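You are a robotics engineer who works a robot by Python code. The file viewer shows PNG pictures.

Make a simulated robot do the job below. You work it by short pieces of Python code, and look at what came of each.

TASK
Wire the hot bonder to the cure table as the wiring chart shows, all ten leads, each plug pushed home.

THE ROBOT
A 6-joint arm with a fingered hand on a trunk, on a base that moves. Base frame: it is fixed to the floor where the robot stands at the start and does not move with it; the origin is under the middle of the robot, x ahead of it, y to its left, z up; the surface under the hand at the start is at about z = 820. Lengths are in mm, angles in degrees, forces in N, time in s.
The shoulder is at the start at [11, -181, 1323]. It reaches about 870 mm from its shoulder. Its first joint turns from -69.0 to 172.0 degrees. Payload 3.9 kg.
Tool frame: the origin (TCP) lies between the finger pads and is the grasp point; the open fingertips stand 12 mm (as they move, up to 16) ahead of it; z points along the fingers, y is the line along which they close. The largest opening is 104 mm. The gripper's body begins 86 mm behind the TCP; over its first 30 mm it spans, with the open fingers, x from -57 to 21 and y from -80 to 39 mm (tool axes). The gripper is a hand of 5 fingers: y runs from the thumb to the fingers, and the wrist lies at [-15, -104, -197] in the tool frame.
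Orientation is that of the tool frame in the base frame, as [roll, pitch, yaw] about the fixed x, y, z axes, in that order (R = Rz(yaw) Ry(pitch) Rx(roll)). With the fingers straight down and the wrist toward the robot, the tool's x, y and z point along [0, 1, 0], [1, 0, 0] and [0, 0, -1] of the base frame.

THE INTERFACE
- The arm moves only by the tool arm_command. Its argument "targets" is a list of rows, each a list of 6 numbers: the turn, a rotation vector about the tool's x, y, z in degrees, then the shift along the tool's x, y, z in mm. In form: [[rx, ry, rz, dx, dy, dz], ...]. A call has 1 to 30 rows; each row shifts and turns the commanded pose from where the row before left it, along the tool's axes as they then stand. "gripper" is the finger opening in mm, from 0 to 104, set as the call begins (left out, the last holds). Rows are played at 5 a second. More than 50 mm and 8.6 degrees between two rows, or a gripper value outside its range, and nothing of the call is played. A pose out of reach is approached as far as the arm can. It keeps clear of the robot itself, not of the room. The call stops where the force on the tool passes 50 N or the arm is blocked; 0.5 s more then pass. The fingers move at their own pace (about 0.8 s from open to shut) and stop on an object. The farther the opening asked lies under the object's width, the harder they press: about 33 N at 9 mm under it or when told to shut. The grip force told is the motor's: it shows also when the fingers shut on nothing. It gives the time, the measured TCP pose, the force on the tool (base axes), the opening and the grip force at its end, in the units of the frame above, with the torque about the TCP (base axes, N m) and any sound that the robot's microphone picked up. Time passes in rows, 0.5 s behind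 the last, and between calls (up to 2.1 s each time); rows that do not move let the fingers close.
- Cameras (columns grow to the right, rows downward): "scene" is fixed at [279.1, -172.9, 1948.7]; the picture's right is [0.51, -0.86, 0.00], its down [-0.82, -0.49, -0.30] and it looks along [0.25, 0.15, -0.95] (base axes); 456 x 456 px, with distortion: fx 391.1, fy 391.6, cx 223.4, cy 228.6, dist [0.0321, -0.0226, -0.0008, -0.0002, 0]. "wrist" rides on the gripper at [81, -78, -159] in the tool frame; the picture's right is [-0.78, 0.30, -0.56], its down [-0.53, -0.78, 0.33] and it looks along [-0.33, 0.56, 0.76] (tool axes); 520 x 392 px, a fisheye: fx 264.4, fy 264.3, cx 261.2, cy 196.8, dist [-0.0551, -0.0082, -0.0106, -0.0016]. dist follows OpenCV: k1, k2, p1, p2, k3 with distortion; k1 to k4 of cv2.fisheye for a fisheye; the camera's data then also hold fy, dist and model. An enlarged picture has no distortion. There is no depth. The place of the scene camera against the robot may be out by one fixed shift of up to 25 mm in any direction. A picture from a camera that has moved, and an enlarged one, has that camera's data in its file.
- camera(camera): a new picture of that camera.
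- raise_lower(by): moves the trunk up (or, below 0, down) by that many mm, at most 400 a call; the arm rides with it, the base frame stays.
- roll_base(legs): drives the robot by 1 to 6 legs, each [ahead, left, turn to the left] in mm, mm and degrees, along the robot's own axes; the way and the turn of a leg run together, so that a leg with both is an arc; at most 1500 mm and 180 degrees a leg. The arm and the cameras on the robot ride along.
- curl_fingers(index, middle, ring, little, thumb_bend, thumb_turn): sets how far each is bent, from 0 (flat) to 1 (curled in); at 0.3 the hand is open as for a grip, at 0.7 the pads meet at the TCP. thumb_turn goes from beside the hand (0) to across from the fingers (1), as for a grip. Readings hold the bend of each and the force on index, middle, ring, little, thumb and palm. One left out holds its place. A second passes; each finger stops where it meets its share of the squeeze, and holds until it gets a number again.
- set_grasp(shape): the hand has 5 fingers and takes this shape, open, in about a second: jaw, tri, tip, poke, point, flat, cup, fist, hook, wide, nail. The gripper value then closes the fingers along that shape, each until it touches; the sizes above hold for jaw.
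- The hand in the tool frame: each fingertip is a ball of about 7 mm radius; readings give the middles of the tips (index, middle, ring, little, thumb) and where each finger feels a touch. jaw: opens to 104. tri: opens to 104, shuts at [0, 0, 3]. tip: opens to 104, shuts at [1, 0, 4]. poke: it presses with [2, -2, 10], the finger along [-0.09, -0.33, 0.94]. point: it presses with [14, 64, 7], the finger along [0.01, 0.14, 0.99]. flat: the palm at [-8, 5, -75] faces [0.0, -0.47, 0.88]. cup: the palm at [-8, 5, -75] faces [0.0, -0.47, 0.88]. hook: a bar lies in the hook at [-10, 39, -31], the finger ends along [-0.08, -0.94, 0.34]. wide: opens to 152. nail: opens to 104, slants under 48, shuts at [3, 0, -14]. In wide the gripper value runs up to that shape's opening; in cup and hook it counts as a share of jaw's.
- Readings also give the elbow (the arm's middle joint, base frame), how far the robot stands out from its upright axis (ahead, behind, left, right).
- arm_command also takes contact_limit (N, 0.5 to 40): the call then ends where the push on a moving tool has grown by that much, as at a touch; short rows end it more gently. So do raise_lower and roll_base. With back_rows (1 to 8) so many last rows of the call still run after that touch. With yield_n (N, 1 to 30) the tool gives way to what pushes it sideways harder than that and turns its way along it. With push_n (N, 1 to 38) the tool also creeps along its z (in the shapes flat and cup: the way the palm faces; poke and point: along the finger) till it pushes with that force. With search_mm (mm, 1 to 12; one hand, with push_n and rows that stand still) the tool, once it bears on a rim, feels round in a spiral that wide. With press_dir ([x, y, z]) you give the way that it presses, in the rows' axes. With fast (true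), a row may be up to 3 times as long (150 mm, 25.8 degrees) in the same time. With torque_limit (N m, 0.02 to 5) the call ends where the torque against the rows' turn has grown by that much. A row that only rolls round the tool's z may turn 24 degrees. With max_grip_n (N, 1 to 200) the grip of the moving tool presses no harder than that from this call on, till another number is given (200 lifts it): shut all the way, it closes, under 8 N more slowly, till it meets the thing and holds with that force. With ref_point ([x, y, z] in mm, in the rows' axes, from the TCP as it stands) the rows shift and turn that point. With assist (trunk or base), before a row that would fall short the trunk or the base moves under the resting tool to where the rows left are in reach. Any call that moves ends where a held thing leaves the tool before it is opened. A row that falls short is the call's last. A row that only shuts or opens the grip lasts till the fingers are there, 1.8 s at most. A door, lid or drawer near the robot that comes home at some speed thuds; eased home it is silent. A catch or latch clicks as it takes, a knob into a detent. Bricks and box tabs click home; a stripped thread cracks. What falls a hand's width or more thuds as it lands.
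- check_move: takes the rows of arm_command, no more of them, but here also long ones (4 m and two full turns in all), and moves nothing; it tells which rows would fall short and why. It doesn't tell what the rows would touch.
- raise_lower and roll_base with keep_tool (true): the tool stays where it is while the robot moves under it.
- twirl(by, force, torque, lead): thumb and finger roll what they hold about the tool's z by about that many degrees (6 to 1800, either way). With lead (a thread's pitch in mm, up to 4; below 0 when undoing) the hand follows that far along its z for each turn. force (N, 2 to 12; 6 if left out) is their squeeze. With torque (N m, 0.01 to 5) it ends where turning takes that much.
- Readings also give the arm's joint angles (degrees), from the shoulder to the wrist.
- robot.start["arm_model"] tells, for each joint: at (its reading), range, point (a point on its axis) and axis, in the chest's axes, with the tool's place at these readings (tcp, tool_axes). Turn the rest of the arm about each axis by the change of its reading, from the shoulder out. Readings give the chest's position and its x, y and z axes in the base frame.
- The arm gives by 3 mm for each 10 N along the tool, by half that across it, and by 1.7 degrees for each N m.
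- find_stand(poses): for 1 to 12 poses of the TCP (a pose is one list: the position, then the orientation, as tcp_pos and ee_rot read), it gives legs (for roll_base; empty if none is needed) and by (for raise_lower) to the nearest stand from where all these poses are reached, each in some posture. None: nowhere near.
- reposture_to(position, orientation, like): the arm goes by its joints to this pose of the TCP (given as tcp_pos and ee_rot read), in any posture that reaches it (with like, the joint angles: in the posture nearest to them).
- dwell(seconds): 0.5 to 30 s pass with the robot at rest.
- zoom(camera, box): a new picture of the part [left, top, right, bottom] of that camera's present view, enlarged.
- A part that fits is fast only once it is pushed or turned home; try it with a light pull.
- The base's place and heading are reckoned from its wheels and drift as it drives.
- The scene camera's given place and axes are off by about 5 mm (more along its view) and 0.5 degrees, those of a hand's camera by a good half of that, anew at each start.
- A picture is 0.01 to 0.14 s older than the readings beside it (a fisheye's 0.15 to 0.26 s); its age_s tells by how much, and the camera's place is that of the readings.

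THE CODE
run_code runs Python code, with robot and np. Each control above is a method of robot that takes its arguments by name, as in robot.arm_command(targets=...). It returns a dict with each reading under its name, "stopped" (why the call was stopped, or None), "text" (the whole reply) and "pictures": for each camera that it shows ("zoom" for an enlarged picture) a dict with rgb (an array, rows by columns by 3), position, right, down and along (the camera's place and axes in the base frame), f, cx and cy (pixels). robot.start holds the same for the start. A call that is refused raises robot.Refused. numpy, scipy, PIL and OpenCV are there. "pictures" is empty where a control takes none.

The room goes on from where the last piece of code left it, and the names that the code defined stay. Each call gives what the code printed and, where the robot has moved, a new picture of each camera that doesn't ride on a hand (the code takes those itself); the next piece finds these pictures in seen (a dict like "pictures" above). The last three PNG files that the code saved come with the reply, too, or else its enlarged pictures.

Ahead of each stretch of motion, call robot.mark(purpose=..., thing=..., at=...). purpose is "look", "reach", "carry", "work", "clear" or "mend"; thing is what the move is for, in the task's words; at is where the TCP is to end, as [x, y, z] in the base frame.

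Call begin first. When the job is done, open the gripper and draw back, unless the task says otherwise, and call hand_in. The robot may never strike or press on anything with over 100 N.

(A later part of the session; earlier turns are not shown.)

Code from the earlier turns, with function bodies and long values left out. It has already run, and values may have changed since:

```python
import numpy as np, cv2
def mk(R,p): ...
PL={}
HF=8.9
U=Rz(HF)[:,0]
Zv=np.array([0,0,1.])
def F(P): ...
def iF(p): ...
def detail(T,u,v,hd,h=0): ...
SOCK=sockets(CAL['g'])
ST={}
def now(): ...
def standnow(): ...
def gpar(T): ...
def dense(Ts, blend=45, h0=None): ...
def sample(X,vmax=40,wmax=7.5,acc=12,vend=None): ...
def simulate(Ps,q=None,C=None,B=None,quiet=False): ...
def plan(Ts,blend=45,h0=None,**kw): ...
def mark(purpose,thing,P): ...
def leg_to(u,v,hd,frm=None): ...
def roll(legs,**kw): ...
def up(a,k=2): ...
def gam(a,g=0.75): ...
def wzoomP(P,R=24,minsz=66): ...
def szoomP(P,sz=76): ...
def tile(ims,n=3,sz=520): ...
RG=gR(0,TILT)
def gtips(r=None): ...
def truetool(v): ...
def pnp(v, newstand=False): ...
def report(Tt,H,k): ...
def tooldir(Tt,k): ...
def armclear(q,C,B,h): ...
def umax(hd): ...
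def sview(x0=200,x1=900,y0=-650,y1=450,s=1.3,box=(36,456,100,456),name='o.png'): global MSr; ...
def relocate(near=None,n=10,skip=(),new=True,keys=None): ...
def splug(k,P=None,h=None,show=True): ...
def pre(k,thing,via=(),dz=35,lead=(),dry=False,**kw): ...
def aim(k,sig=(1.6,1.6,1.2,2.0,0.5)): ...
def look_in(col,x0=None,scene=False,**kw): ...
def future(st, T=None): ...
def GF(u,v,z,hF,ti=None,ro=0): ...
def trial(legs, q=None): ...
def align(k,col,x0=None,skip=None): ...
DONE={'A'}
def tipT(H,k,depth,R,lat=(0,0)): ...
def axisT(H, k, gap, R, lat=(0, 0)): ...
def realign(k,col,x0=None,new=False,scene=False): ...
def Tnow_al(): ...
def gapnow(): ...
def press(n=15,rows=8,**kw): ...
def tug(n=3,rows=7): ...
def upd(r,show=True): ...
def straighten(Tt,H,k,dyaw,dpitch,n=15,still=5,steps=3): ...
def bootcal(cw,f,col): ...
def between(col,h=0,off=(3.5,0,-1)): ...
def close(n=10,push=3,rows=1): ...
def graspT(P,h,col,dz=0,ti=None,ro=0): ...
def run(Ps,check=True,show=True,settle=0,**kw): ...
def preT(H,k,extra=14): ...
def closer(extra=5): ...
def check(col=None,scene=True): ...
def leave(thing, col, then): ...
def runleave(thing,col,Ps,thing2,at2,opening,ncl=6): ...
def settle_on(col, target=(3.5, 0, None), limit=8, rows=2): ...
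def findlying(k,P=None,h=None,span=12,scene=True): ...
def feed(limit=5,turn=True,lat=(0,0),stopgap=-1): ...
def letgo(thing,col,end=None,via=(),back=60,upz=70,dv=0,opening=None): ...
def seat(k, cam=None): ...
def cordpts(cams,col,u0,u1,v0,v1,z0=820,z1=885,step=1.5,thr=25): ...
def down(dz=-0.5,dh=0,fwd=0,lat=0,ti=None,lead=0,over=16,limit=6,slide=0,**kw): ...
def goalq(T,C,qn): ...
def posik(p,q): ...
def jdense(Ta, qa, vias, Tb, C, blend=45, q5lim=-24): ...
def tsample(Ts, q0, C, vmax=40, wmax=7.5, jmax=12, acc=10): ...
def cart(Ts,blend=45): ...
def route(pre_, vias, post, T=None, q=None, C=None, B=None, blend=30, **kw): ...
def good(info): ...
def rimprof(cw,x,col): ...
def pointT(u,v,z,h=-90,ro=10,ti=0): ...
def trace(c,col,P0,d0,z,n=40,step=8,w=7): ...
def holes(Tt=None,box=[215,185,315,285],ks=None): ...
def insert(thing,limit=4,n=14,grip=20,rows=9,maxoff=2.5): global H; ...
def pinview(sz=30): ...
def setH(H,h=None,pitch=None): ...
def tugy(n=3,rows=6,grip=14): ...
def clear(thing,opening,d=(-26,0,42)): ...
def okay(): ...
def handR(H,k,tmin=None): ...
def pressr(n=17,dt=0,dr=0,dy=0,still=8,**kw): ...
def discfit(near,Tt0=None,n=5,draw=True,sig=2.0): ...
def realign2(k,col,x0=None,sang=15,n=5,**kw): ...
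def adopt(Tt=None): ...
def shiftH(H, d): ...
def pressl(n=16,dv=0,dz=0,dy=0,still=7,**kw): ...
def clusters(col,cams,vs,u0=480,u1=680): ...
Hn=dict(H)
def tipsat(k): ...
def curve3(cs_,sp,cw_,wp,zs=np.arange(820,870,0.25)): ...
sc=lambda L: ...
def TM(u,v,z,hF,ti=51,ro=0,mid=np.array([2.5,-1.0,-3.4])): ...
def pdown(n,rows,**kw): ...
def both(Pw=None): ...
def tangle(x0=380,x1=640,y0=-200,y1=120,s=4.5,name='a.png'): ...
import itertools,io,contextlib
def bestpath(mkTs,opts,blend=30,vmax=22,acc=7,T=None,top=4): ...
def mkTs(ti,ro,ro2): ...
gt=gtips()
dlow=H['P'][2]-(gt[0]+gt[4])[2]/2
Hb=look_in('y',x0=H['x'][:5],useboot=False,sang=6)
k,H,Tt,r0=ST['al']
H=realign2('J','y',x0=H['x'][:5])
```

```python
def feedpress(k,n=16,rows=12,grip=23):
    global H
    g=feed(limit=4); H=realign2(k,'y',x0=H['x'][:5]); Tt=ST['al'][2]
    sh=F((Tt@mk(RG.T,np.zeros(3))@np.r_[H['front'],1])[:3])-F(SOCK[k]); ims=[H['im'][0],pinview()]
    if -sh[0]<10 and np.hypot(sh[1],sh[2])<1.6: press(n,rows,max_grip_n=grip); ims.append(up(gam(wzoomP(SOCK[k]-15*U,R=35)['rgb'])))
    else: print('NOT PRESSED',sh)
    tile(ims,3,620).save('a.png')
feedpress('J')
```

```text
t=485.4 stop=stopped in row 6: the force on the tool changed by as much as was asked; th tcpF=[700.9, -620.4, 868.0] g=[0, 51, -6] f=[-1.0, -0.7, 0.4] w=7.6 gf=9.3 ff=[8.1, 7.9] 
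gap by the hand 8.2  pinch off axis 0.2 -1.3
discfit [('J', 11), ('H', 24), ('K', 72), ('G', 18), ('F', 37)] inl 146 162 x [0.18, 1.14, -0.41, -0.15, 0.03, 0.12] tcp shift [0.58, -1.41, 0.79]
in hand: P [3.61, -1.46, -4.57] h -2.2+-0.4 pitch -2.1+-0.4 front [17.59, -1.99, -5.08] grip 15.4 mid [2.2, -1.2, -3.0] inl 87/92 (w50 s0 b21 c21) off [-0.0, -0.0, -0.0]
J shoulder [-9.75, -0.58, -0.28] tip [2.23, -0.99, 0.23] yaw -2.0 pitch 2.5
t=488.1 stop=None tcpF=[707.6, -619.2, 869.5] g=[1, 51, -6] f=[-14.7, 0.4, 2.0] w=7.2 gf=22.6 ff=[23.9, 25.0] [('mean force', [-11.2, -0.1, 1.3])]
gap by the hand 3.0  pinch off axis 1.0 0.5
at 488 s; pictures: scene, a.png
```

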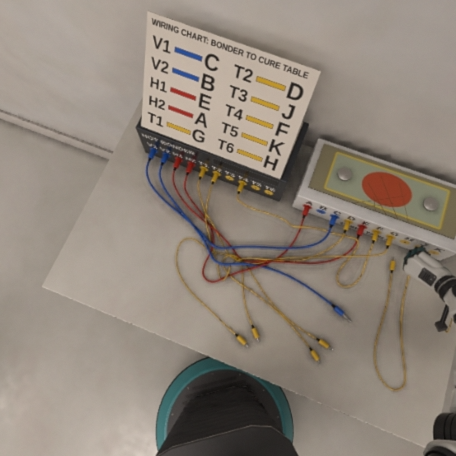

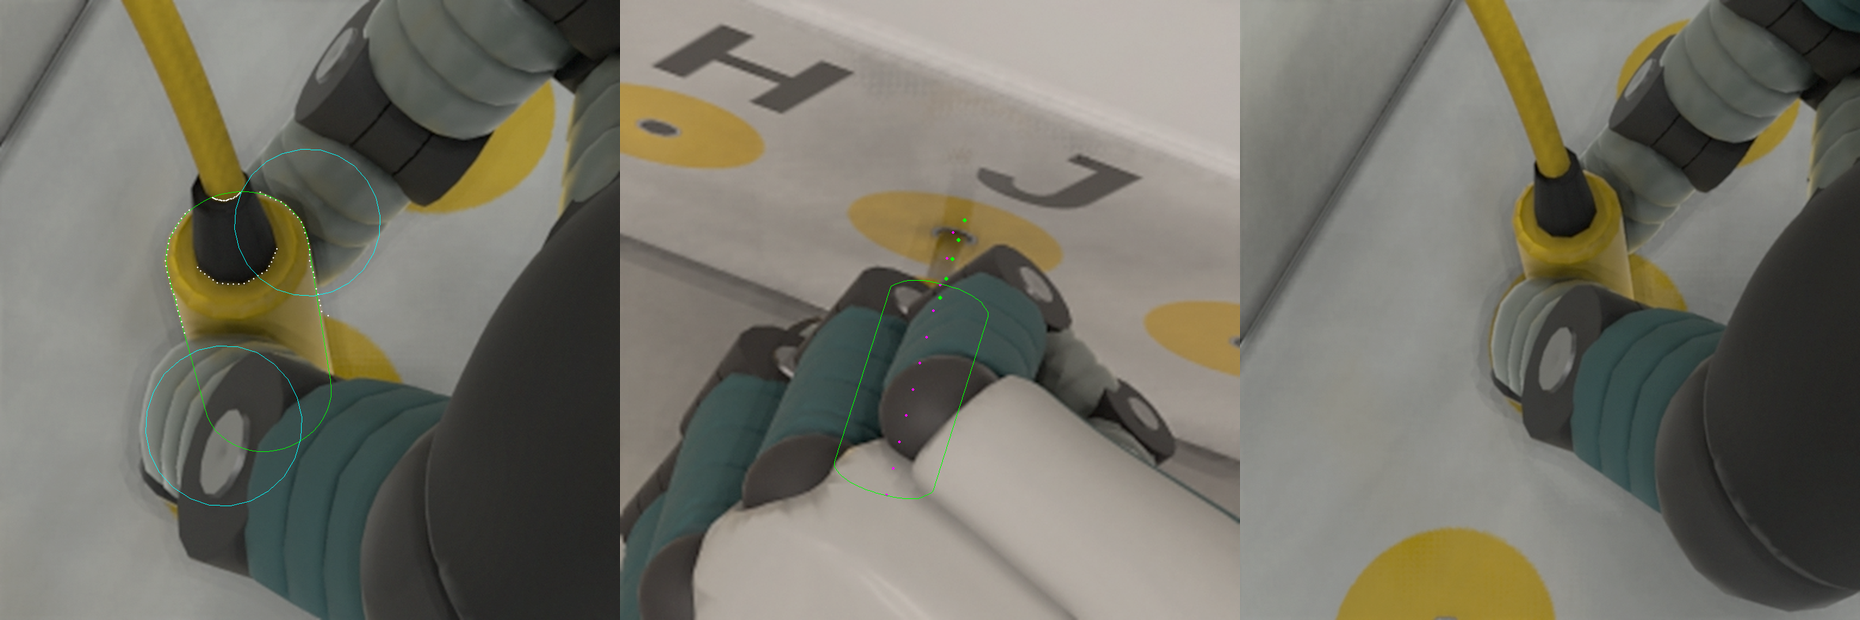

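```python
H=realign2('J','y',x0=H['x'][:5])
r=press(19,8,max_grip_n=26)
H=realign2('J','y',x0=H['x'][:5]); tile([H['im'][0],pinview()],2,700).save('a.png')
```

```text
discfit [('J', 16), ('H', 29), ('K', 72), ('G', 23), ('F', 40)] inl 171 180 x [-0.56, -0.18, 0.85, -0.23, -0.08, 0.17] tcp shift [0.86, -0.41, -0.89]
in hand: P [2.41, -0.91, -4.47] h -1.4+-0.5 pitch -2.3+-0.4 front [16.39, -1.27, -5.03] grip 14.9 mid [1.6, -0.8, -3.2] inl 87/90 (w48 s0 b21 c21) off [-0.0, 0.0, 0.0]
J shoulder [-3.65, 0.83, -0.23] tip [8.34, 0.63, 0.16] yaw -1.0 pitch 1.9
t=489.9 stop=None tcpF=[712.0, -620.7, 867.7] g=[1, 51, -6] f=[-19.1, -0.4, 3.7] w=6.8 gf=26.0 ff=[27.2, 29.1] [('mean force', [-15.8, -0.7, 2.5]), ('heard', 'snap')]
gap by the hand -0.8  pinch off axis -0.5 -2.5
discfit [('J', 33), ('H', 27), ('K', 72), ('G', 25), ('F', 39)] inl 184 196 x [-1.08, 0.33, 0.88, -0.1, -0.02, 0.11] tcp shift [0.99, -0.54, -1.14]
in hand: P [2.32, -0.77, -4.4] h -0.3+-0.5 pitch -2.5+-0.4 front [16.3, -0.85, -5.02] grip 15.6 mid [0.7, -0.6, -3.8] inl 83/84 (w42 s0 b21 c21) off [-0.0, 0.0, -0.0]
J shoulder [0.28, 0.63, -0.16] tip [12.27, 0.68, 0.17] yaw 0.2 pitch 1.6
at 490 s; pictures: scene, a.png
```

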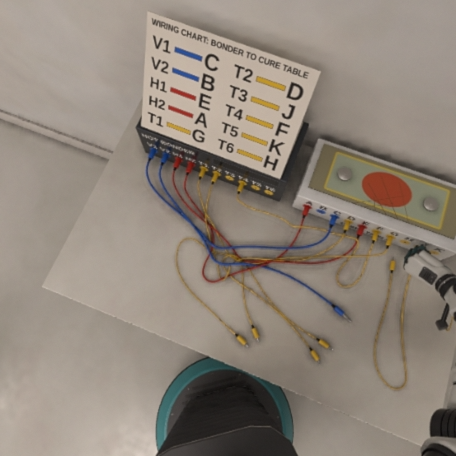

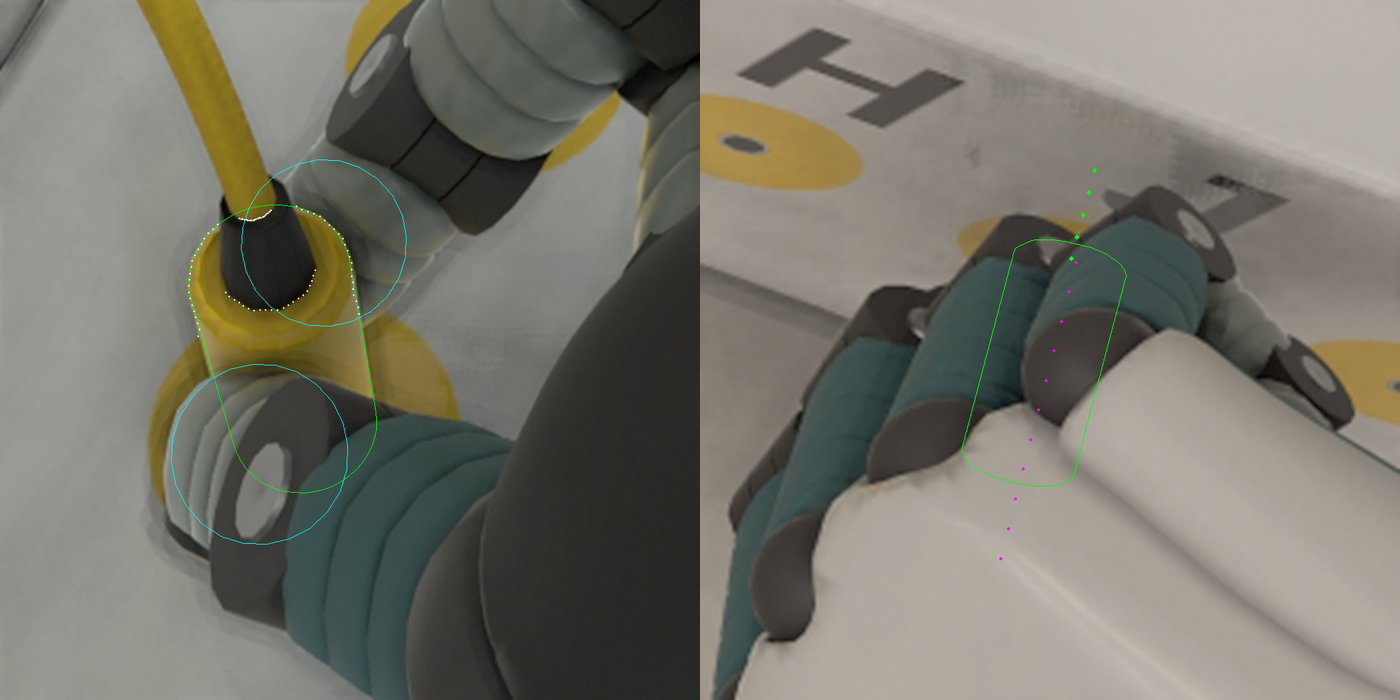

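```python
r=tugy(n=2.2); P,h=PL['y3a']; PL['y3a']=(np.r_[P[:2],826.6],h); im0=splug('y3a'); P,h=PL['y3a']
if r['stopped'] is None and gapnow()<3:
    DONE.add('J'); T=now(); Tpre=graspT(P,h,'y',dz=32,ti=51)
    Ts=[mk(T[:3,:3],T[:3,3]-10*U+18*Zv),GF(672,-612,898,2,51,-3),GF(655,-582,884,5,51,0),Tpre]
    Ps=[T,T]+sample(dense([T]+Ts,blend=18),vmax=22,acc=8,wmax=5); info=simulate(Ps); assert good(info)
    mark('clear','yellow plug in J',Ts[1][:3,3]); r=run(Ps,gripper=23,settle=1); mark('reach','yellow lead plug for socket T3',graspT(P,h,'y',-1.5,51)[:3,3])
    im=findlying('y3a',span=8); tile([im0,im,up(gam(szoomP(SOCK['J']-25*U,16)['rgb']))],3,620).save('a.png')
```

```text
t=491.6 stop=None tcpF=[707.1, -618.9, 867.8] g=[0, 52, -6] f=[1.0, 0.2, -1.5] w=7.4 gf=8.9 ff=[16.0, 14.9] [('mean force', [-0.2, -1.0, 0.8])]
gap by the hand 4.6  pinch off axis 2.5 -0.5
y3a F [ 661.2 -578.5  826.6] hF 7.6 inl 107 120 moved 2.6
gap by the hand 4.6  pinch off axis 2.5 -0.5
at 492 s; pictures: scene, 2160_zoom.png
```

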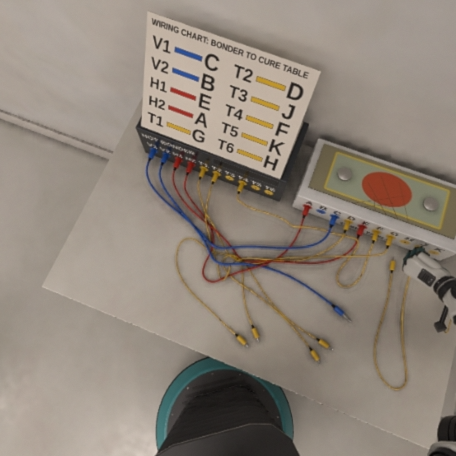

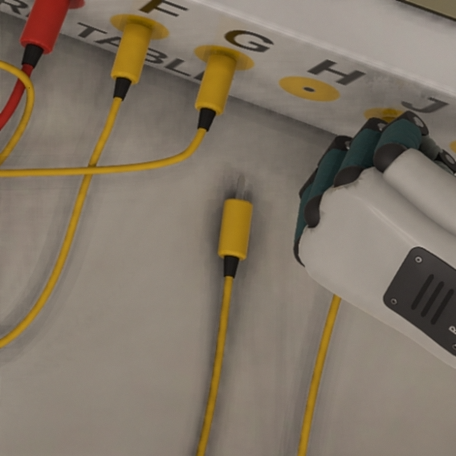

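```python
H=realign2('J','y',x0=H['x'][:5]); tile([H['im'][0],pinview()],2,700).save('a.png')
```

```text
discfit [('J', 30), ('H', 17), ('K', 72), ('G', 19), ('F', 41)] inl 166 179 x [-0.95, -0.54, -0.3, -0.13, -0.09, 0.11] tcp shift [-0.43, -0.64, -1.14]
in hand: P [5.9, -3.57, -3.21] h -3.7+-0.5 pitch -3.5+-0.5 front [19.84, -4.48, -4.06] grip 18.4 mid [1.6, -2.5, -3.1] inl 75/78 (w36 s0 b21 c21) off [0.0, 0.0, 0.0]
J shoulder [-1.49, -1.61, 1.38] tip [10.48, -2.32, 1.69] yaw -3.4 pitch 1.5
at 492 s; pictures: a.png
```

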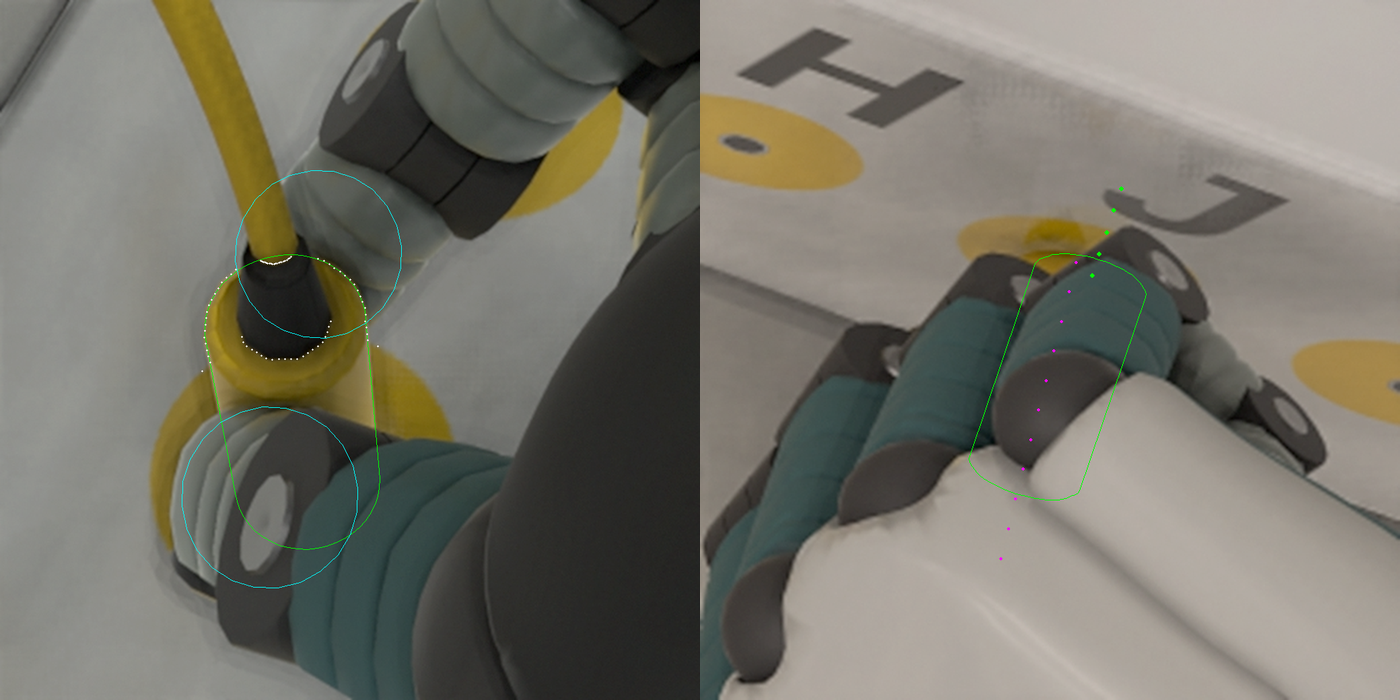

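```python
DONE.add('J'); T=now(); Tpre=graspT(P,h,'y',dz=32,ti=51)
Ts=[mk(T[:3,:3],T[:3,3]-10*U+18*Zv),GF(672,-612,898,2,51,-3),GF(655,-582,884,5,51,0),Tpre]
Ps=[T,T]+sample(dense([T]+Ts,blend=18),vmax=22,acc=8,wmax=5); info=simulate(Ps); assert good(info)
mark('clear','yellow plug in J',Ts[1][:3,3]); r=run(Ps,gripper=23,settle=1); mark('reach','yellow lead plug for socket T3',graspT(P,h,'y',-1.5,51)[:3,3])
im=findlying('y3a',span=8); tile([im,up(gam(szoomP(SOCK['J']-25*U,16)['rgb'])),up(gam(wzoomP(SOCK['J']-15*U,R=40)['rgb']))],3,620).save('a.png')
```

```text
sim n=9 err 0.0 dq 15 col 193 tb 102 bx 55 |q5| 28 jm [49, 77, 56, 22, 79, 24] end [-10, 63, 66, 135, -36, -148]
t=495.0 stop=None tcpF=[653.9, -581.2, 864.5] g=[8, 51, 0] f=[0.6, -0.1, -0.1] w=23.6 gf=0.1 ff=[0.0, 0.0] 
y3a F [ 663.6 -578.2  827.8] hF 7.8 107 107 [1.1 1.  0.6 0.4]
at 495 s; pictures: scene, a.png
```

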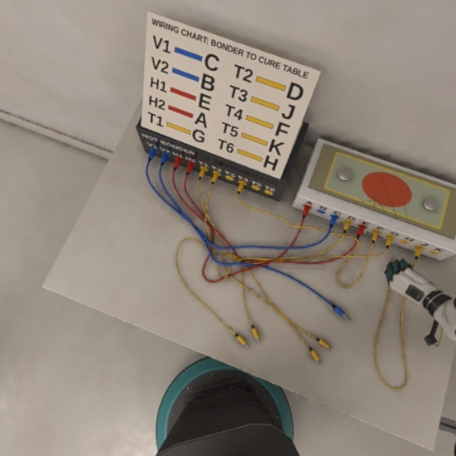

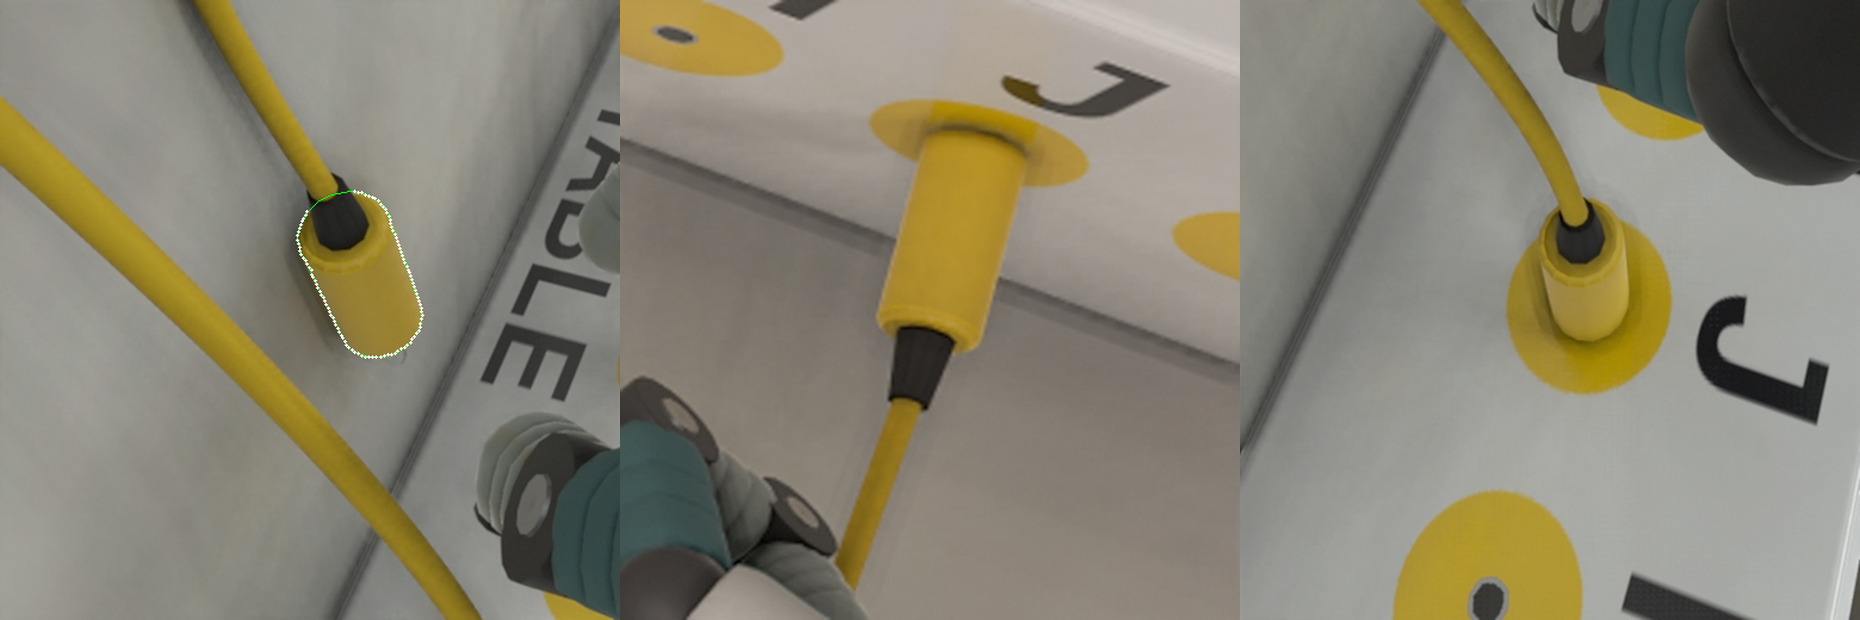

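```python
k_,f_,Tt_,c_=ST['aim']; f_=dict(f_); f_['P']=np.r_[f_['P'][:2],827.0]; ST['aim']=(k_,f_,Tt_,c_)
im=down(ti=51,dz=-1.5,over=14)
if okay():
    r=close(11,4,3); H=look_in('y'); gt=gtips(); print('below tips',H['P'][2]-(gt[0]+gt[4])[2]/2)
both()
```

```text
t=497.4 stop=stopped in row 5: the force on the tool changed by as much as was asked; th tcpF=[657.1, -576.9, 829.7] g=[8, 51, 0] f=[1.5, 1.1, 2.4] w=23.6 gf=0.1 ff=[0.8, 1.2] 
plug from between the tips [2.7, -0.1, -1.7] h 0.3 inl 73 74 tips [[-2.3, 19.5, 1.1], [-3.0, -19.3, 2.4]] [[3.3, 19.4, 11.4], None, None, None, [2.8, -23.5, 12.4]]
ok True
okay True [ 2.7 -0.1 -1.7]
t=498.7 stop=None tcpF=[656.4, -575.5, 831.9] g=[8, 51, 0] f=[0.8, 1.6, 7.6] w=4.7 gf=11.2 ff=[18.9, 10.9] [('mean force', [-0.2, 1.5, 4.6])]
in hand: P [4.27, -0.35, -4.35] h -2.1+-0.7 pitch -4.6+-0.5 front [18.21, -0.85, -5.48] grip 15.5 mid [2.8, -0.7, -3.0] inl 75/83 (w53 s0 b21 c9) off [0.0, 0.0, 0.0]
below tips -1.3684410332041992
at 499 s; pictures: scene, a.png
```

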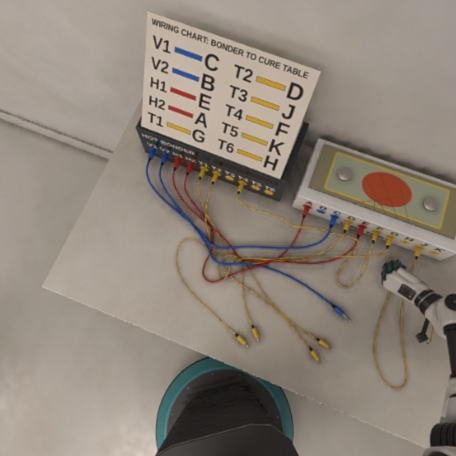

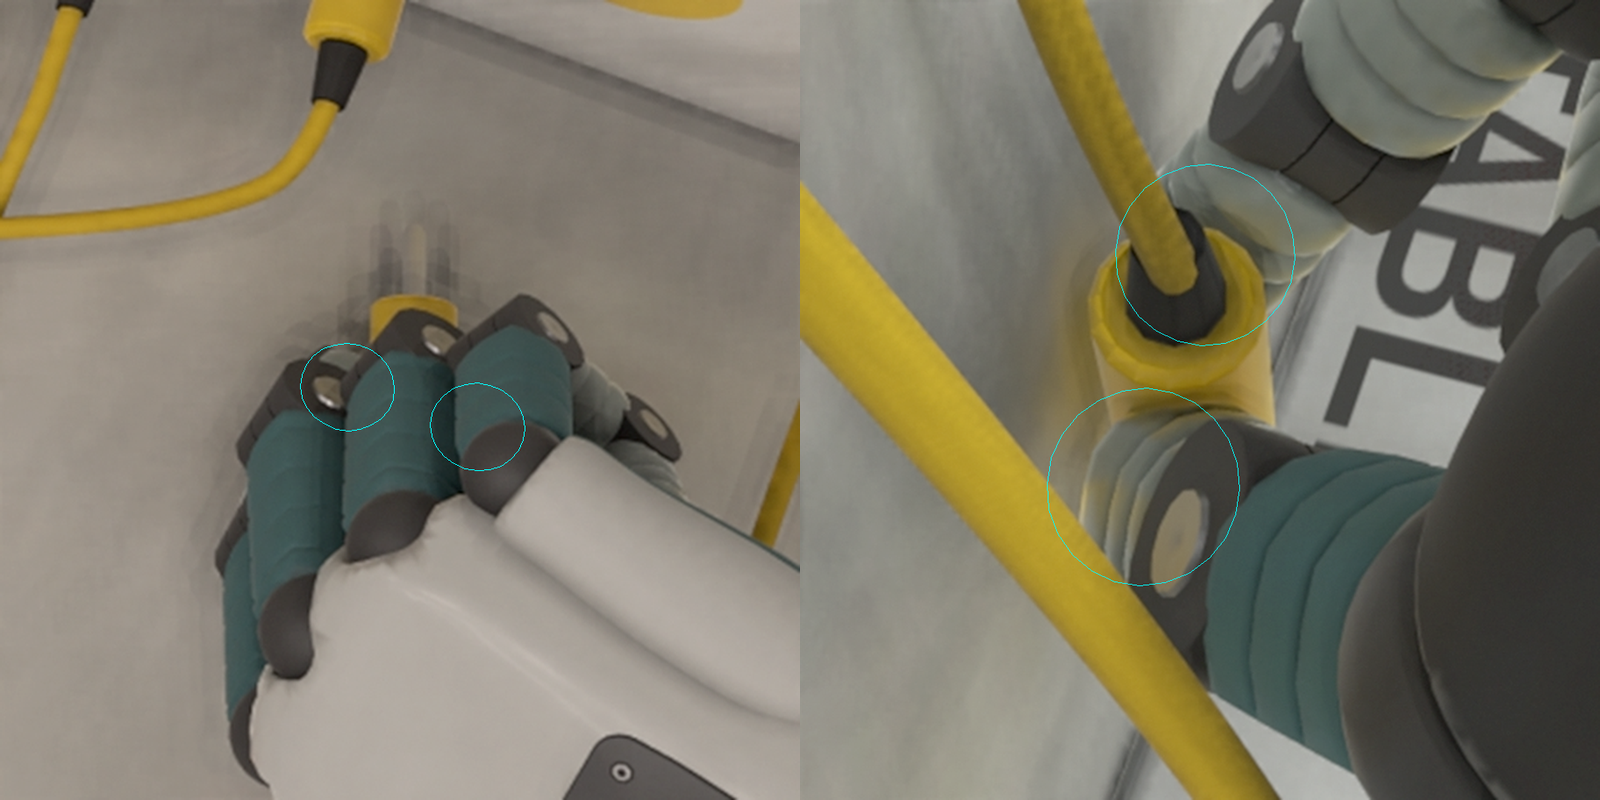

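```python
im=splug('b2b',P=iF([470,-478,828]),h=-110+HF); im.save('a.png')
Pb,hb=PL['b2b']
Hb_=dict(Hn); Hb_['col']='b'
for st in [(-27,-60,36),(-27,-85,34),(-27,-110,36),(-27,-140,36),(-27,-110,32),(-27,-140,32),(-27,-170,34)]:
    fu=future(st,GF(620,-570,930,0,45)); print(st,'hand->',F(fu[0][:3,3]).round(),np.round(gpar(fu[0])[0]-HF))
    ST['roll']=0; print('   T3',detail(axisT(H,'T3',-8,handR(H,'T3')),*st))
    print('   b2b',detail(graspT(Pb,hb,'b',-1,51),*st))
    ST['roll']=-10; print('   B',detail(axisT(Hb_,'B',-10,handR(Hb_,'B')),*st))
```

```text
b2b F [ 477.2 -470.4  828.2] hF -111.5 inl 105 120 moved 19.7
(-27, -60, 36) hand-> [ 622. -301.  930.] 0.0
   T3 m 17 q [20, 25, 70, 52, -36, -98] col 95 tb 108 bx 39
   b2b m 4 q [-19, 37, 82, -20, -84, 52] col 133 tb 22 bx 203
   B m 20 q [3, 56, 61, 100, -35, -127] col 185 tb 125 bx 45
(-27, -85, 34) hand-> [ 613. -349.  930.] -2.0
   T3 m 17 q [24, 19, 67, 48, -37, -100] col 73 tb 108 bx 39
   b2b m 3 q [-13, 32, 81, -26, -85, 47] col 113 tb 20 bx 203
   B m 20 q [7, 51, 64, 88, -37, -120] col 174 tb 125 bx 45
(-27, -110, 36) hand-> [ 622. -351.  930.] 0.0
   T3 m 17 q [24, 18, 66, 45, -36, -97] col 70 tb 108 bx 39
   b2b m 3 q [-13, 31, 83, -27, -88, 47] col 109 tb 21 bx 203
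   B m 20 q [3, 51, 69, 84, -33, -113] col 175 tb 125 bx 45
(-27, -140, 36) hand-> [ 622. -381.  930.] 0.0
   T3 m 17 q [27, 15, 63, 41, -35, -97] col 57 tb 108 bx 39
   b2b m 2 q [-10, 26, 82, -31, -90, 45] col 95 tb 20 bx 203
   B m 20 q [5, 48, 72, 75, -34, -107] col 167 tb 125 bx 45
(-27, -110, 32) hand-> [ 603. -396.  930.] -4.0
   T3 m 17 q [29, 14, 62, 44, -37, -102] col 55 tb 108 bx 39
   b2b m 2 q [-8, 26, 80, -32, -85, 43] col 94 tb 19 bx 203
   B m 20 q [12, 45, 66, 77, -39, -116] col 163 tb 125 bx 45
(-27, -140, 32) hand-> [ 603. -426.  930.] -4.0
   T3 m 17 q [32, 11, 58, 41, -36, -102] col 48 tb 108 bx 39
   b2b m 2 q [-5, 22, 79, -36, -87, 41] col 80 tb 19 bx 203
   B m 20 q [13, 42, 68, 70, -39, -110] col 152 tb 125 bx 45
(-27, -170, 34) hand-> [ 613. -434.  930.] -2.0
   T3 m 17 q [33, 9, 56, 37, -34, -99] col 46 tb 108 bx 39
   b2b m 2 q [-5, 20, 80, -38, -90, 42] col 71 tb 19 bx 203
   B m 20 q [11, 41, 72, 65, -38, -104] col 149 tb 125 bx 45
at 499 s; pictures: a.png
```

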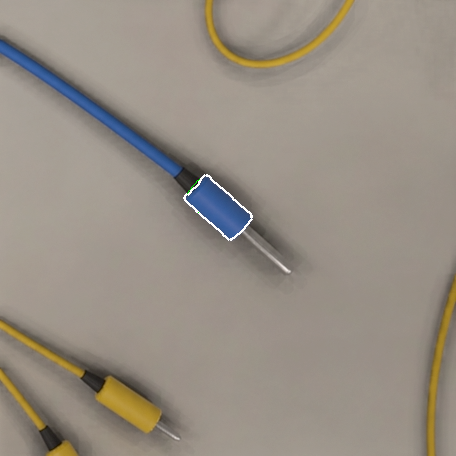

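```python
ST['roll']=0; T=now(); mark('carry','yellow lead plug to socket T3',preT(H,'T3',12)[:3,3])
Ps,info=plan([mk(T[:3,:3],T[:3,3]+16*Zv-3*U),GF(630,-575,890,4,50),GF(620,-540,950,-6,47,-6)],blend=20,vmax=26,acc=6,wmax=5); assert good(info)
r=run(Ps); H=look_in('y',x0=H['x'][:5]); gt=gtips(); print('below tips',H['P'][2]-(gt[0]+gt[4])[2]/2)
if r['opening']>2 if 'opening' in r else True:
    r=roll([leg_to(-27.5,-90,35.5)]); H=look_in('y',x0=H['x'][:5]); sview()
```

```text
sim n=10 err 111.2 dq 15 col 187 tb 74 bx 98 |q5| 1 jm [29, 50, 51, 0, 75, 7] end [-37, 97, 93, 164, 3, -162]
Traceback (most recent call last):
  File "code274", line 2, in <module>
    Ps,info=plan([mk(T[:3,:3],T[:3,3]+16*Zv-3*U),GF(630,-575,890,4,50),GF(620,-540,950,-6,47,-6)],blend=20,vmax=26,acc=6,wmax=5); assert good(info)
                                                                                                                                         ~~~~^^^^^^
AssertionError
at 499 s; pictures: none, as the robot has not moved
```

```python
def mk1(u,z,h,ti,ro): return [mk(T[:3,:3],T[:3,3]+16*Zv-3*U),GF(u,-570,z,h,ti,ro)]
out=bestpath(mk1,itertools.product((610,635),(900,925),(0,8),(36,44,51),(-25,-12,0)),blend=14,vmax=26,acc=6,top=14)
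```

```text
(635, 900, 8, 44, 0) n 7 dq 5 q5 30 tb 74 bx 98 col 187 [44. 72. 58. 22. 75. 22.]
(635, 925, 8, 44, 0) n 8 dq 6 q5 28 tb 74 bx 98 col 187 [38. 64. 58.  6. 75. 22.]
(635, 900, 8, 51, 0) n 7 dq 6 q5 28 tb 74 bx 98 col 187 [42. 72. 58.  6. 75. 16.]
(635, 900, 0, 44, 0) n 7 dq 7 q5 17 tb 74 bx 98 col 187 [39. 69. 58. 20. 75. 22.]
(610, 900, 8, 36, 0) n 8 dq 7 q5 30 tb 74 bx 98 col 187 [38. 66. 58. 20. 75. 22.]
(635, 900, 8, 51, -12) n 7 dq 8 q5 11 tb 74 bx 98 col 187 [35. 68. 54. 32. 75. 22.]
(635, 925, 8, 36, 0) n 8 dq 9 q5 34 tb 74 bx 98 col 187 [44. 67. 58. 28. 75. 22.]
(635, 900, 8, 36, 0) n 7 dq 9 q5 36 tb 74 bx 98 col 187 [50. 74. 58. 32. 75. 22.]
(610, 900, 0, 36, 0) n 8 dq 10 q5 19 tb 74 bx 98 col 187 [32. 61. 58. 10. 75. 22.]
(635, 925, 8, 44, -12) n 8 dq 10 q5 13 tb 74 bx 98 col 187 [29. 54. 55. 15. 75. 22.]
(635, 925, 0, 36, 0) n 8 dq 11 q5 21 tb 74 bx 98 col 187 [36. 61. 58. 19. 75. 22.]
(610, 900, 8, 44, -12) n 8 dq 12 q5 10 tb 74 bx 98 col 187 [26. 56. 53.  9. 75. 22.]
(635, 900, 8, 44, -12) n 7 dq 12 q5 18 tb 74 bx 98 col 187 [38. 70. 53. 32. 75. 22.]
(635, 900, 0, 36, 0) n 7 dq 12 q5 25 tb 74 bx 98 col 187 [43. 71. 58. 32. 75. 22.]
at 499 s; pictures: none, as the robot has not moved
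```

```python
Ts1=mk1(637,906,7,42,0); Ps1=sample(dense([T]+Ts1,blend=14),vmax=24,acc=6); i1=simulate(Ps1)
st=(-27.5,-90,35.5); Tf,Cf,Bf=future(st,Ps1[-1]); print(F(Tf[:3,3]),gpar(Tf))
ST['roll']=0; Tp=preT(H,'T3',12); res_=[]
for u,z,h_,ti,ro in itertools.product((630,650),(900,),(-8,0,8),(36,44),(-15,0)):
    Ts2=[GF(u,-190,z,h_,ti,ro),GF(655,-55,895,0,47,0),Tp]; Ps=sample(dense([Tf]+Ts2,blend=40),vmax=32,acc=7); i=simulate(Ps,i1['q'],Cf,Bf,quiet=True); res_.append((i['dq']+1000*(i['err']>0.5),(u,z,h_,ti,ro),len(Ps),i['q5'],i['bx'],i['col'],i['jm'].round()))
for x in sorted(res_,key=lambda x:x[0])[:6]: print(x)
```

```text
sim n=7 err 0.0 dq 6 col 187 tb 74 bx 98 |q5| 29 jm [44, 71, 58, 25, 75, 22] end [-22, 76, 79, 139, -29, -131]
[ 636.1 -336.9  906. ] [15.5 42.   0. ]
(np.float64(13.898524294533885), (650, 900, 8, 36, 0), 15, np.float64(28.928420033601554), np.float64(71.46300127590268), np.float64(70.37304200543461), array([44., 42., 53., 25., 67., 41.]))
(np.float64(14.383839751636742), (650, 900, 8, 44, 0), 15, np.float64(27.21029977910535), np.float64(71.46300122620278), np.float64(70.37304201064896), array([44., 42., 52., 25., 70., 41.]))
(np.float64(14.69476378544789), (630, 900, 8, 36, 0), 15, np.float64(28.05253532007764), np.float64(71.46300203618864), np.float64(70.37304192708893), array([44., 42., 50., 25., 68., 41.]))
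(np.float64(15.449169633769813), (630, 900, 8, 44, 0), 15, np.float64(25.296239675240418), np.float64(71.46300199078473), np.float64(70.37304193167327), array([44., 42., 48., 25., 70., 41.]))
(np.float64(17.679554369451253), (650, 900, 0, 36, 0), 15, np.float64(26.79600449047844), np.float64(71.46300124846903), np.float64(70.37304200832484), array([44., 42., 52., 25., 69., 41.]))
(np.float64(19.423002097977218), (630, 900, 0, 36, 0), 15, np.float64(24.753959882811042), np.float64(71.46300201289125), np.float64(70.37304192941642), array([44., 42., 48., 25., 69., 41.]))
at 499 s; pictures: none, as the robot has not moved
```

```python
r=run(Ps1); H=look_in('y',x0=H['x'][:5]); gt=gtips(); print('below tips',H['P'][2]-(gt[0]+gt[4])[2]/2)
if H['n']>60:
    r=roll([leg_to(*st)]); Tt=discfit(now()[:3,3]+60*U,n=7,sig=8); H=look_in('y',x0=H['x'][:5]); sview()
```

```text
t=501.0 stop=None tcpF=[637.5, -569.1, 902.7] g=[7, 41, 0] f=[0.3, 0.2, -1.0] w=2.3 gf=5.4 ff=[6.2, 6.2] 
in hand: P [2.83, -1.24, -5.52] h -3.8+-0.5 pitch -5.3+-0.3 front [16.74, -2.15, -6.82] grip 14.7 mid [2.3, -1.2, -3.7] inl 74/97 (w55 s0 b21 c21) off [0.0, -0.0, 0.0]
below tips -1.8102320852031841
t=503.3 stop=None tcpF=[635.4, -344.1, 903.1] g=[6, 41, -1] f=[0.2, 1.3, -0.2] w=2.7 gf=4.8 ff=[6.2, 6.3] 
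stand [-25.4 -98.8  35.2]
discfit [('B', 41), ('C', 54), ('A', 25), ('D', 57), ('E', 53), ('T6', 72), ('T5', 72)] inl 342 374 x [0.32, -3.52, 2.17, -0.18, -0.0, -0.08] tcp shift [-0.57, 3.47, -0.7]
in hand: P [3.82, -1.72, -4.64] h -4.4+-0.8 pitch -3.0+-0.4 front [17.76, -2.79, -5.38] grip 15.3 mid [2.6, -1.3, -3.6] inl 81/91 (w59 s0 b21 c11) off [0.0, 0.0, -0.0]
at 504 s; pictures: scene, o.png
```

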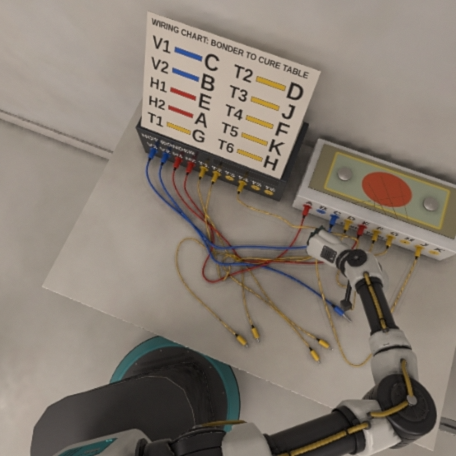

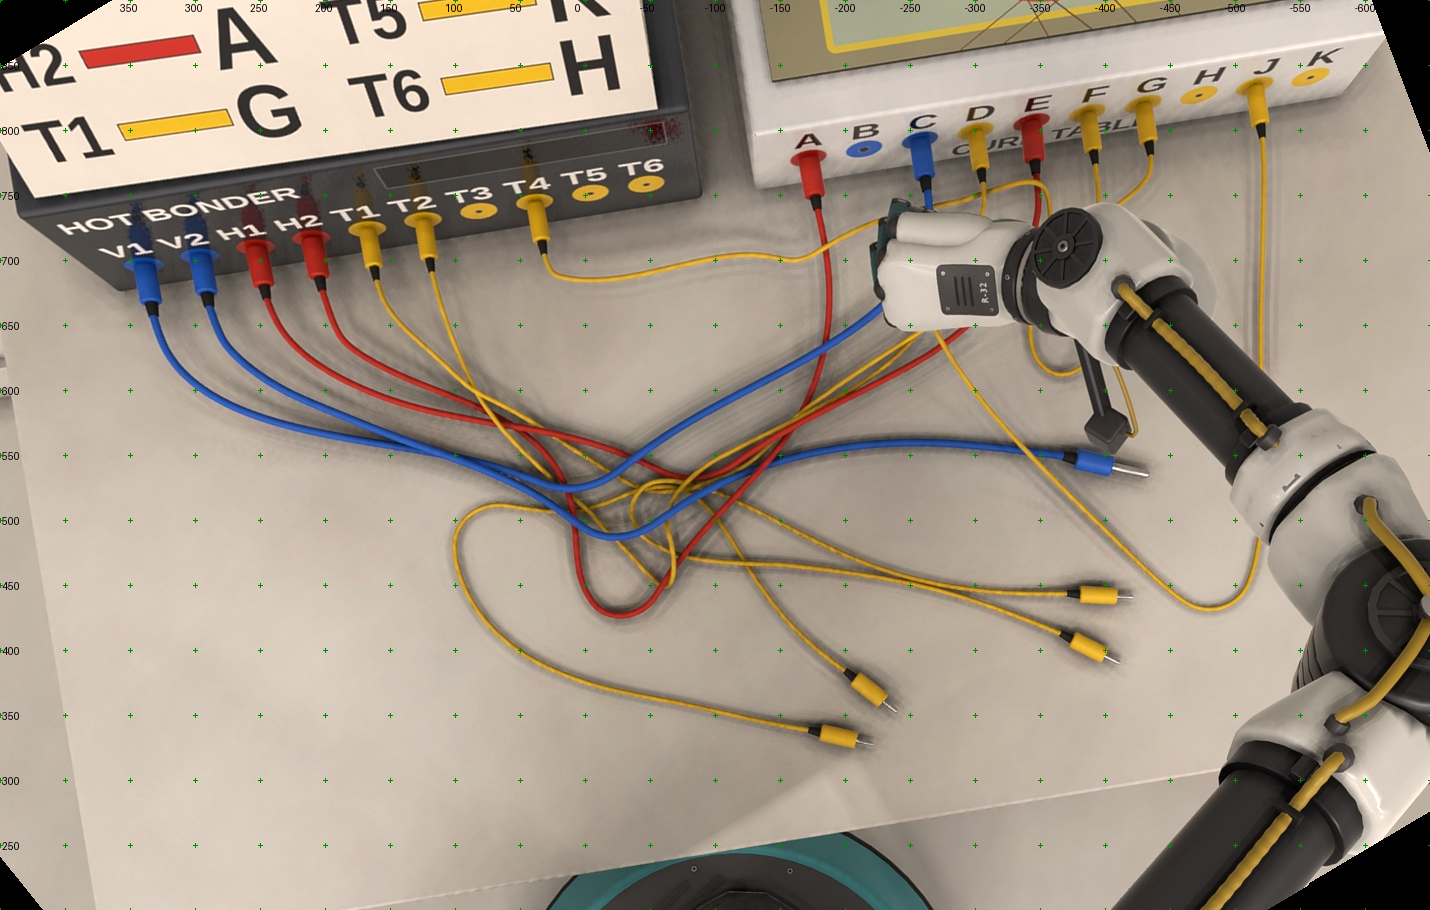

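```python
adopt(Tt); Ps,info=plan([GF(636,-260,925,8,38,0),GF(636,-170,935,7,38,0)],blend=40,vmax=28,acc=7); assert good(info)
r=run(Ps); H=look_in('y',x0=H['x'][:5]); sview()
```

```text
sim n=10 err 0.0 dq 14 col 169 tb 170 bx 107 |q5| 27 jm [42, 69, 45, 24, 68, 42] end [0, 49, 99, 67, -47, -74]
t=506.4 stop=None tcpF=[636.4, -172.3, 936.9] g=[7, 38, 0] f=[-0.0, -0.2, -0.4] w=3.5 gf=4.6 ff=[6.6, 6.5] 
in hand: P [4.64, -1.24, -4.55] h 0.1+-0.5 pitch -2.3+-0.4 front [18.62, -1.21, -5.11] grip 15.7 mid [3.0, -1.0, -3.3] inl 74/90 (w48 s0 b21 c21) off [-0.0, 0.0, 0.0]
at 506 s; pictures: scene, o.png
```

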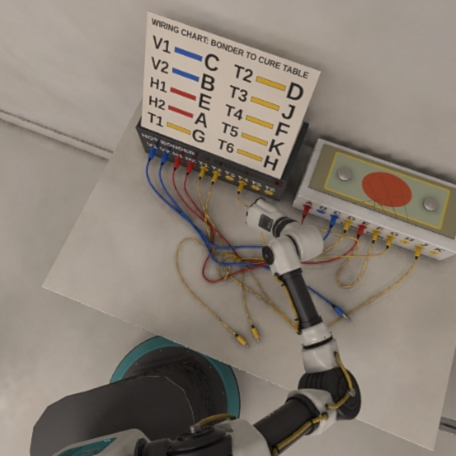

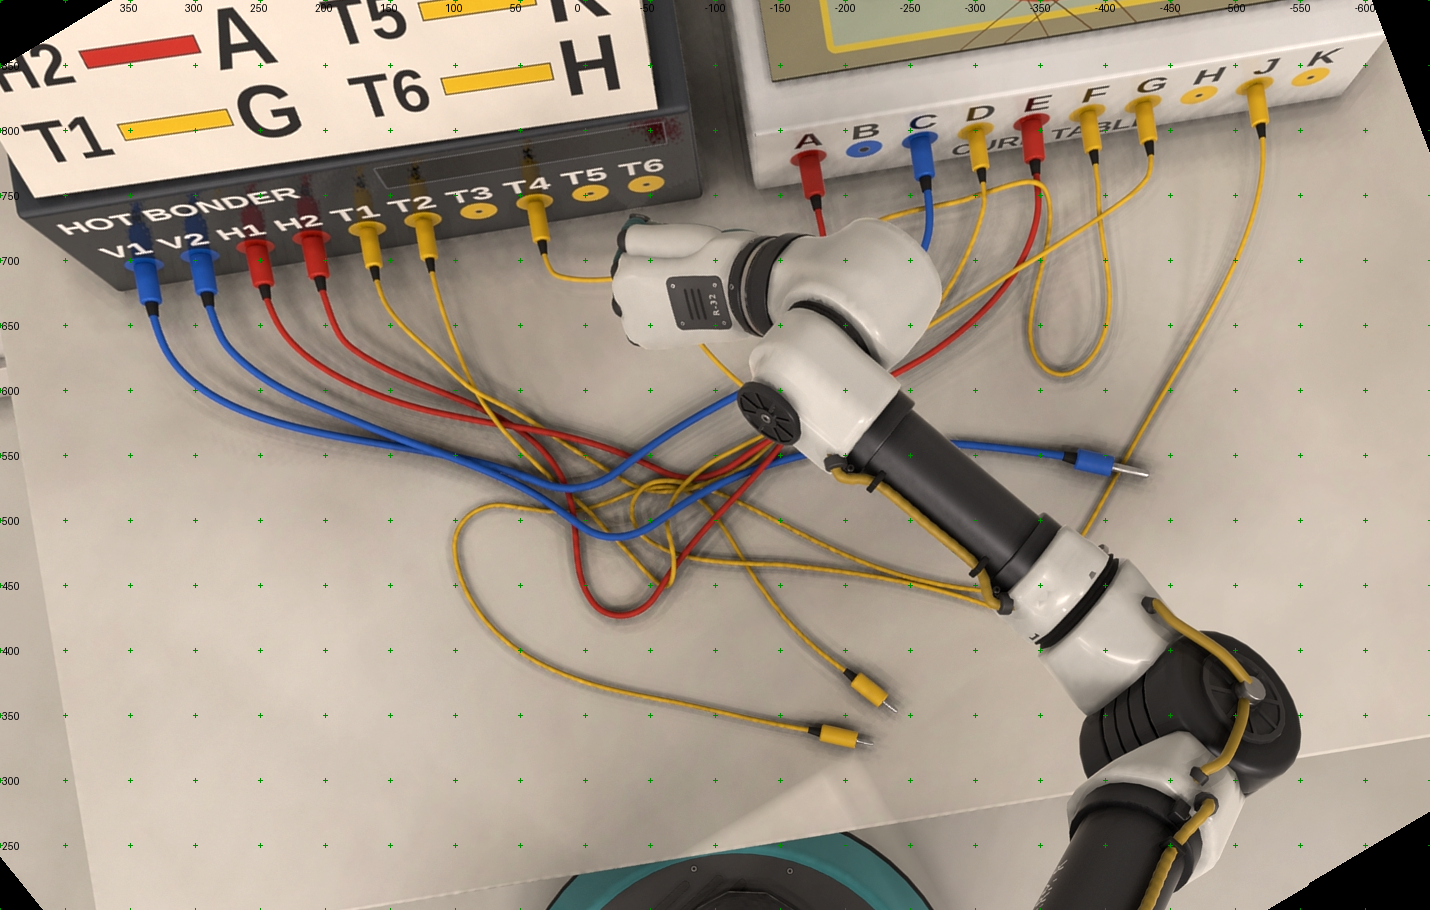

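```python
ST['roll']=0; Tp=preT(H,'T3',12); print(F(Tp[:3,3]),gpar(Tp))
Ps,info=plan([GF(645,-60,915,3,43,0),GF(662,-36,884,0,48,0),Tp],blend=25,vmax=18,acc=6); assert good(info)
r=run(Ps,settle=2)
H=realign2('T3','y',x0=H['x'][:5])
tile([H['im'][0],pinview(),holes()],3,620).save('a.png'); sview()
```

```text
[682.4 -38.4 869.6] [10.  49.3  0. ]
sim n=13 err 0.0 dq 5 col 56 tb 115 bx 70 |q5| 39 jm [65, 39, 44, 98, 62, 86] end [18, 17, 77, 36, -39, -86]
t=509.5 stop=None tcpF=[682.3, -37.4, 866.9] g=[1, 49, 0] f=[0.3, 0.4, 0.1] w=3.5 gf=4.9 ff=[6.5, 6.6] [('mean force', [0.4, 0.1, -0.1])]
discfit [('T3', 14), ('T4', 56), ('T2', 34), ('T5', 72), ('T1', 18)] inl 192 194 x [0.63, -1.34, 1.23, -0.06, 0.0, -0.02] tcp shift [0.3, 1.73, 0.12]
in hand: P [4.0, -1.34, -4.58] h 2.2+-0.4 pitch -2.6+-0.3 front [17.98, -0.8, -5.21] grip 15.0 mid [3.0, -1.0, -3.3] inl 103/105 (w63 s0 b21 c21) off [-0.0, -0.0, 0.0]
T3 shoulder [-24.49, 1.77, -3.0] tip [-12.5, 2.33, -3.06] yaw 2.7 pitch -0.3
at 510 s; pictures: scene, a.png, o.png
```

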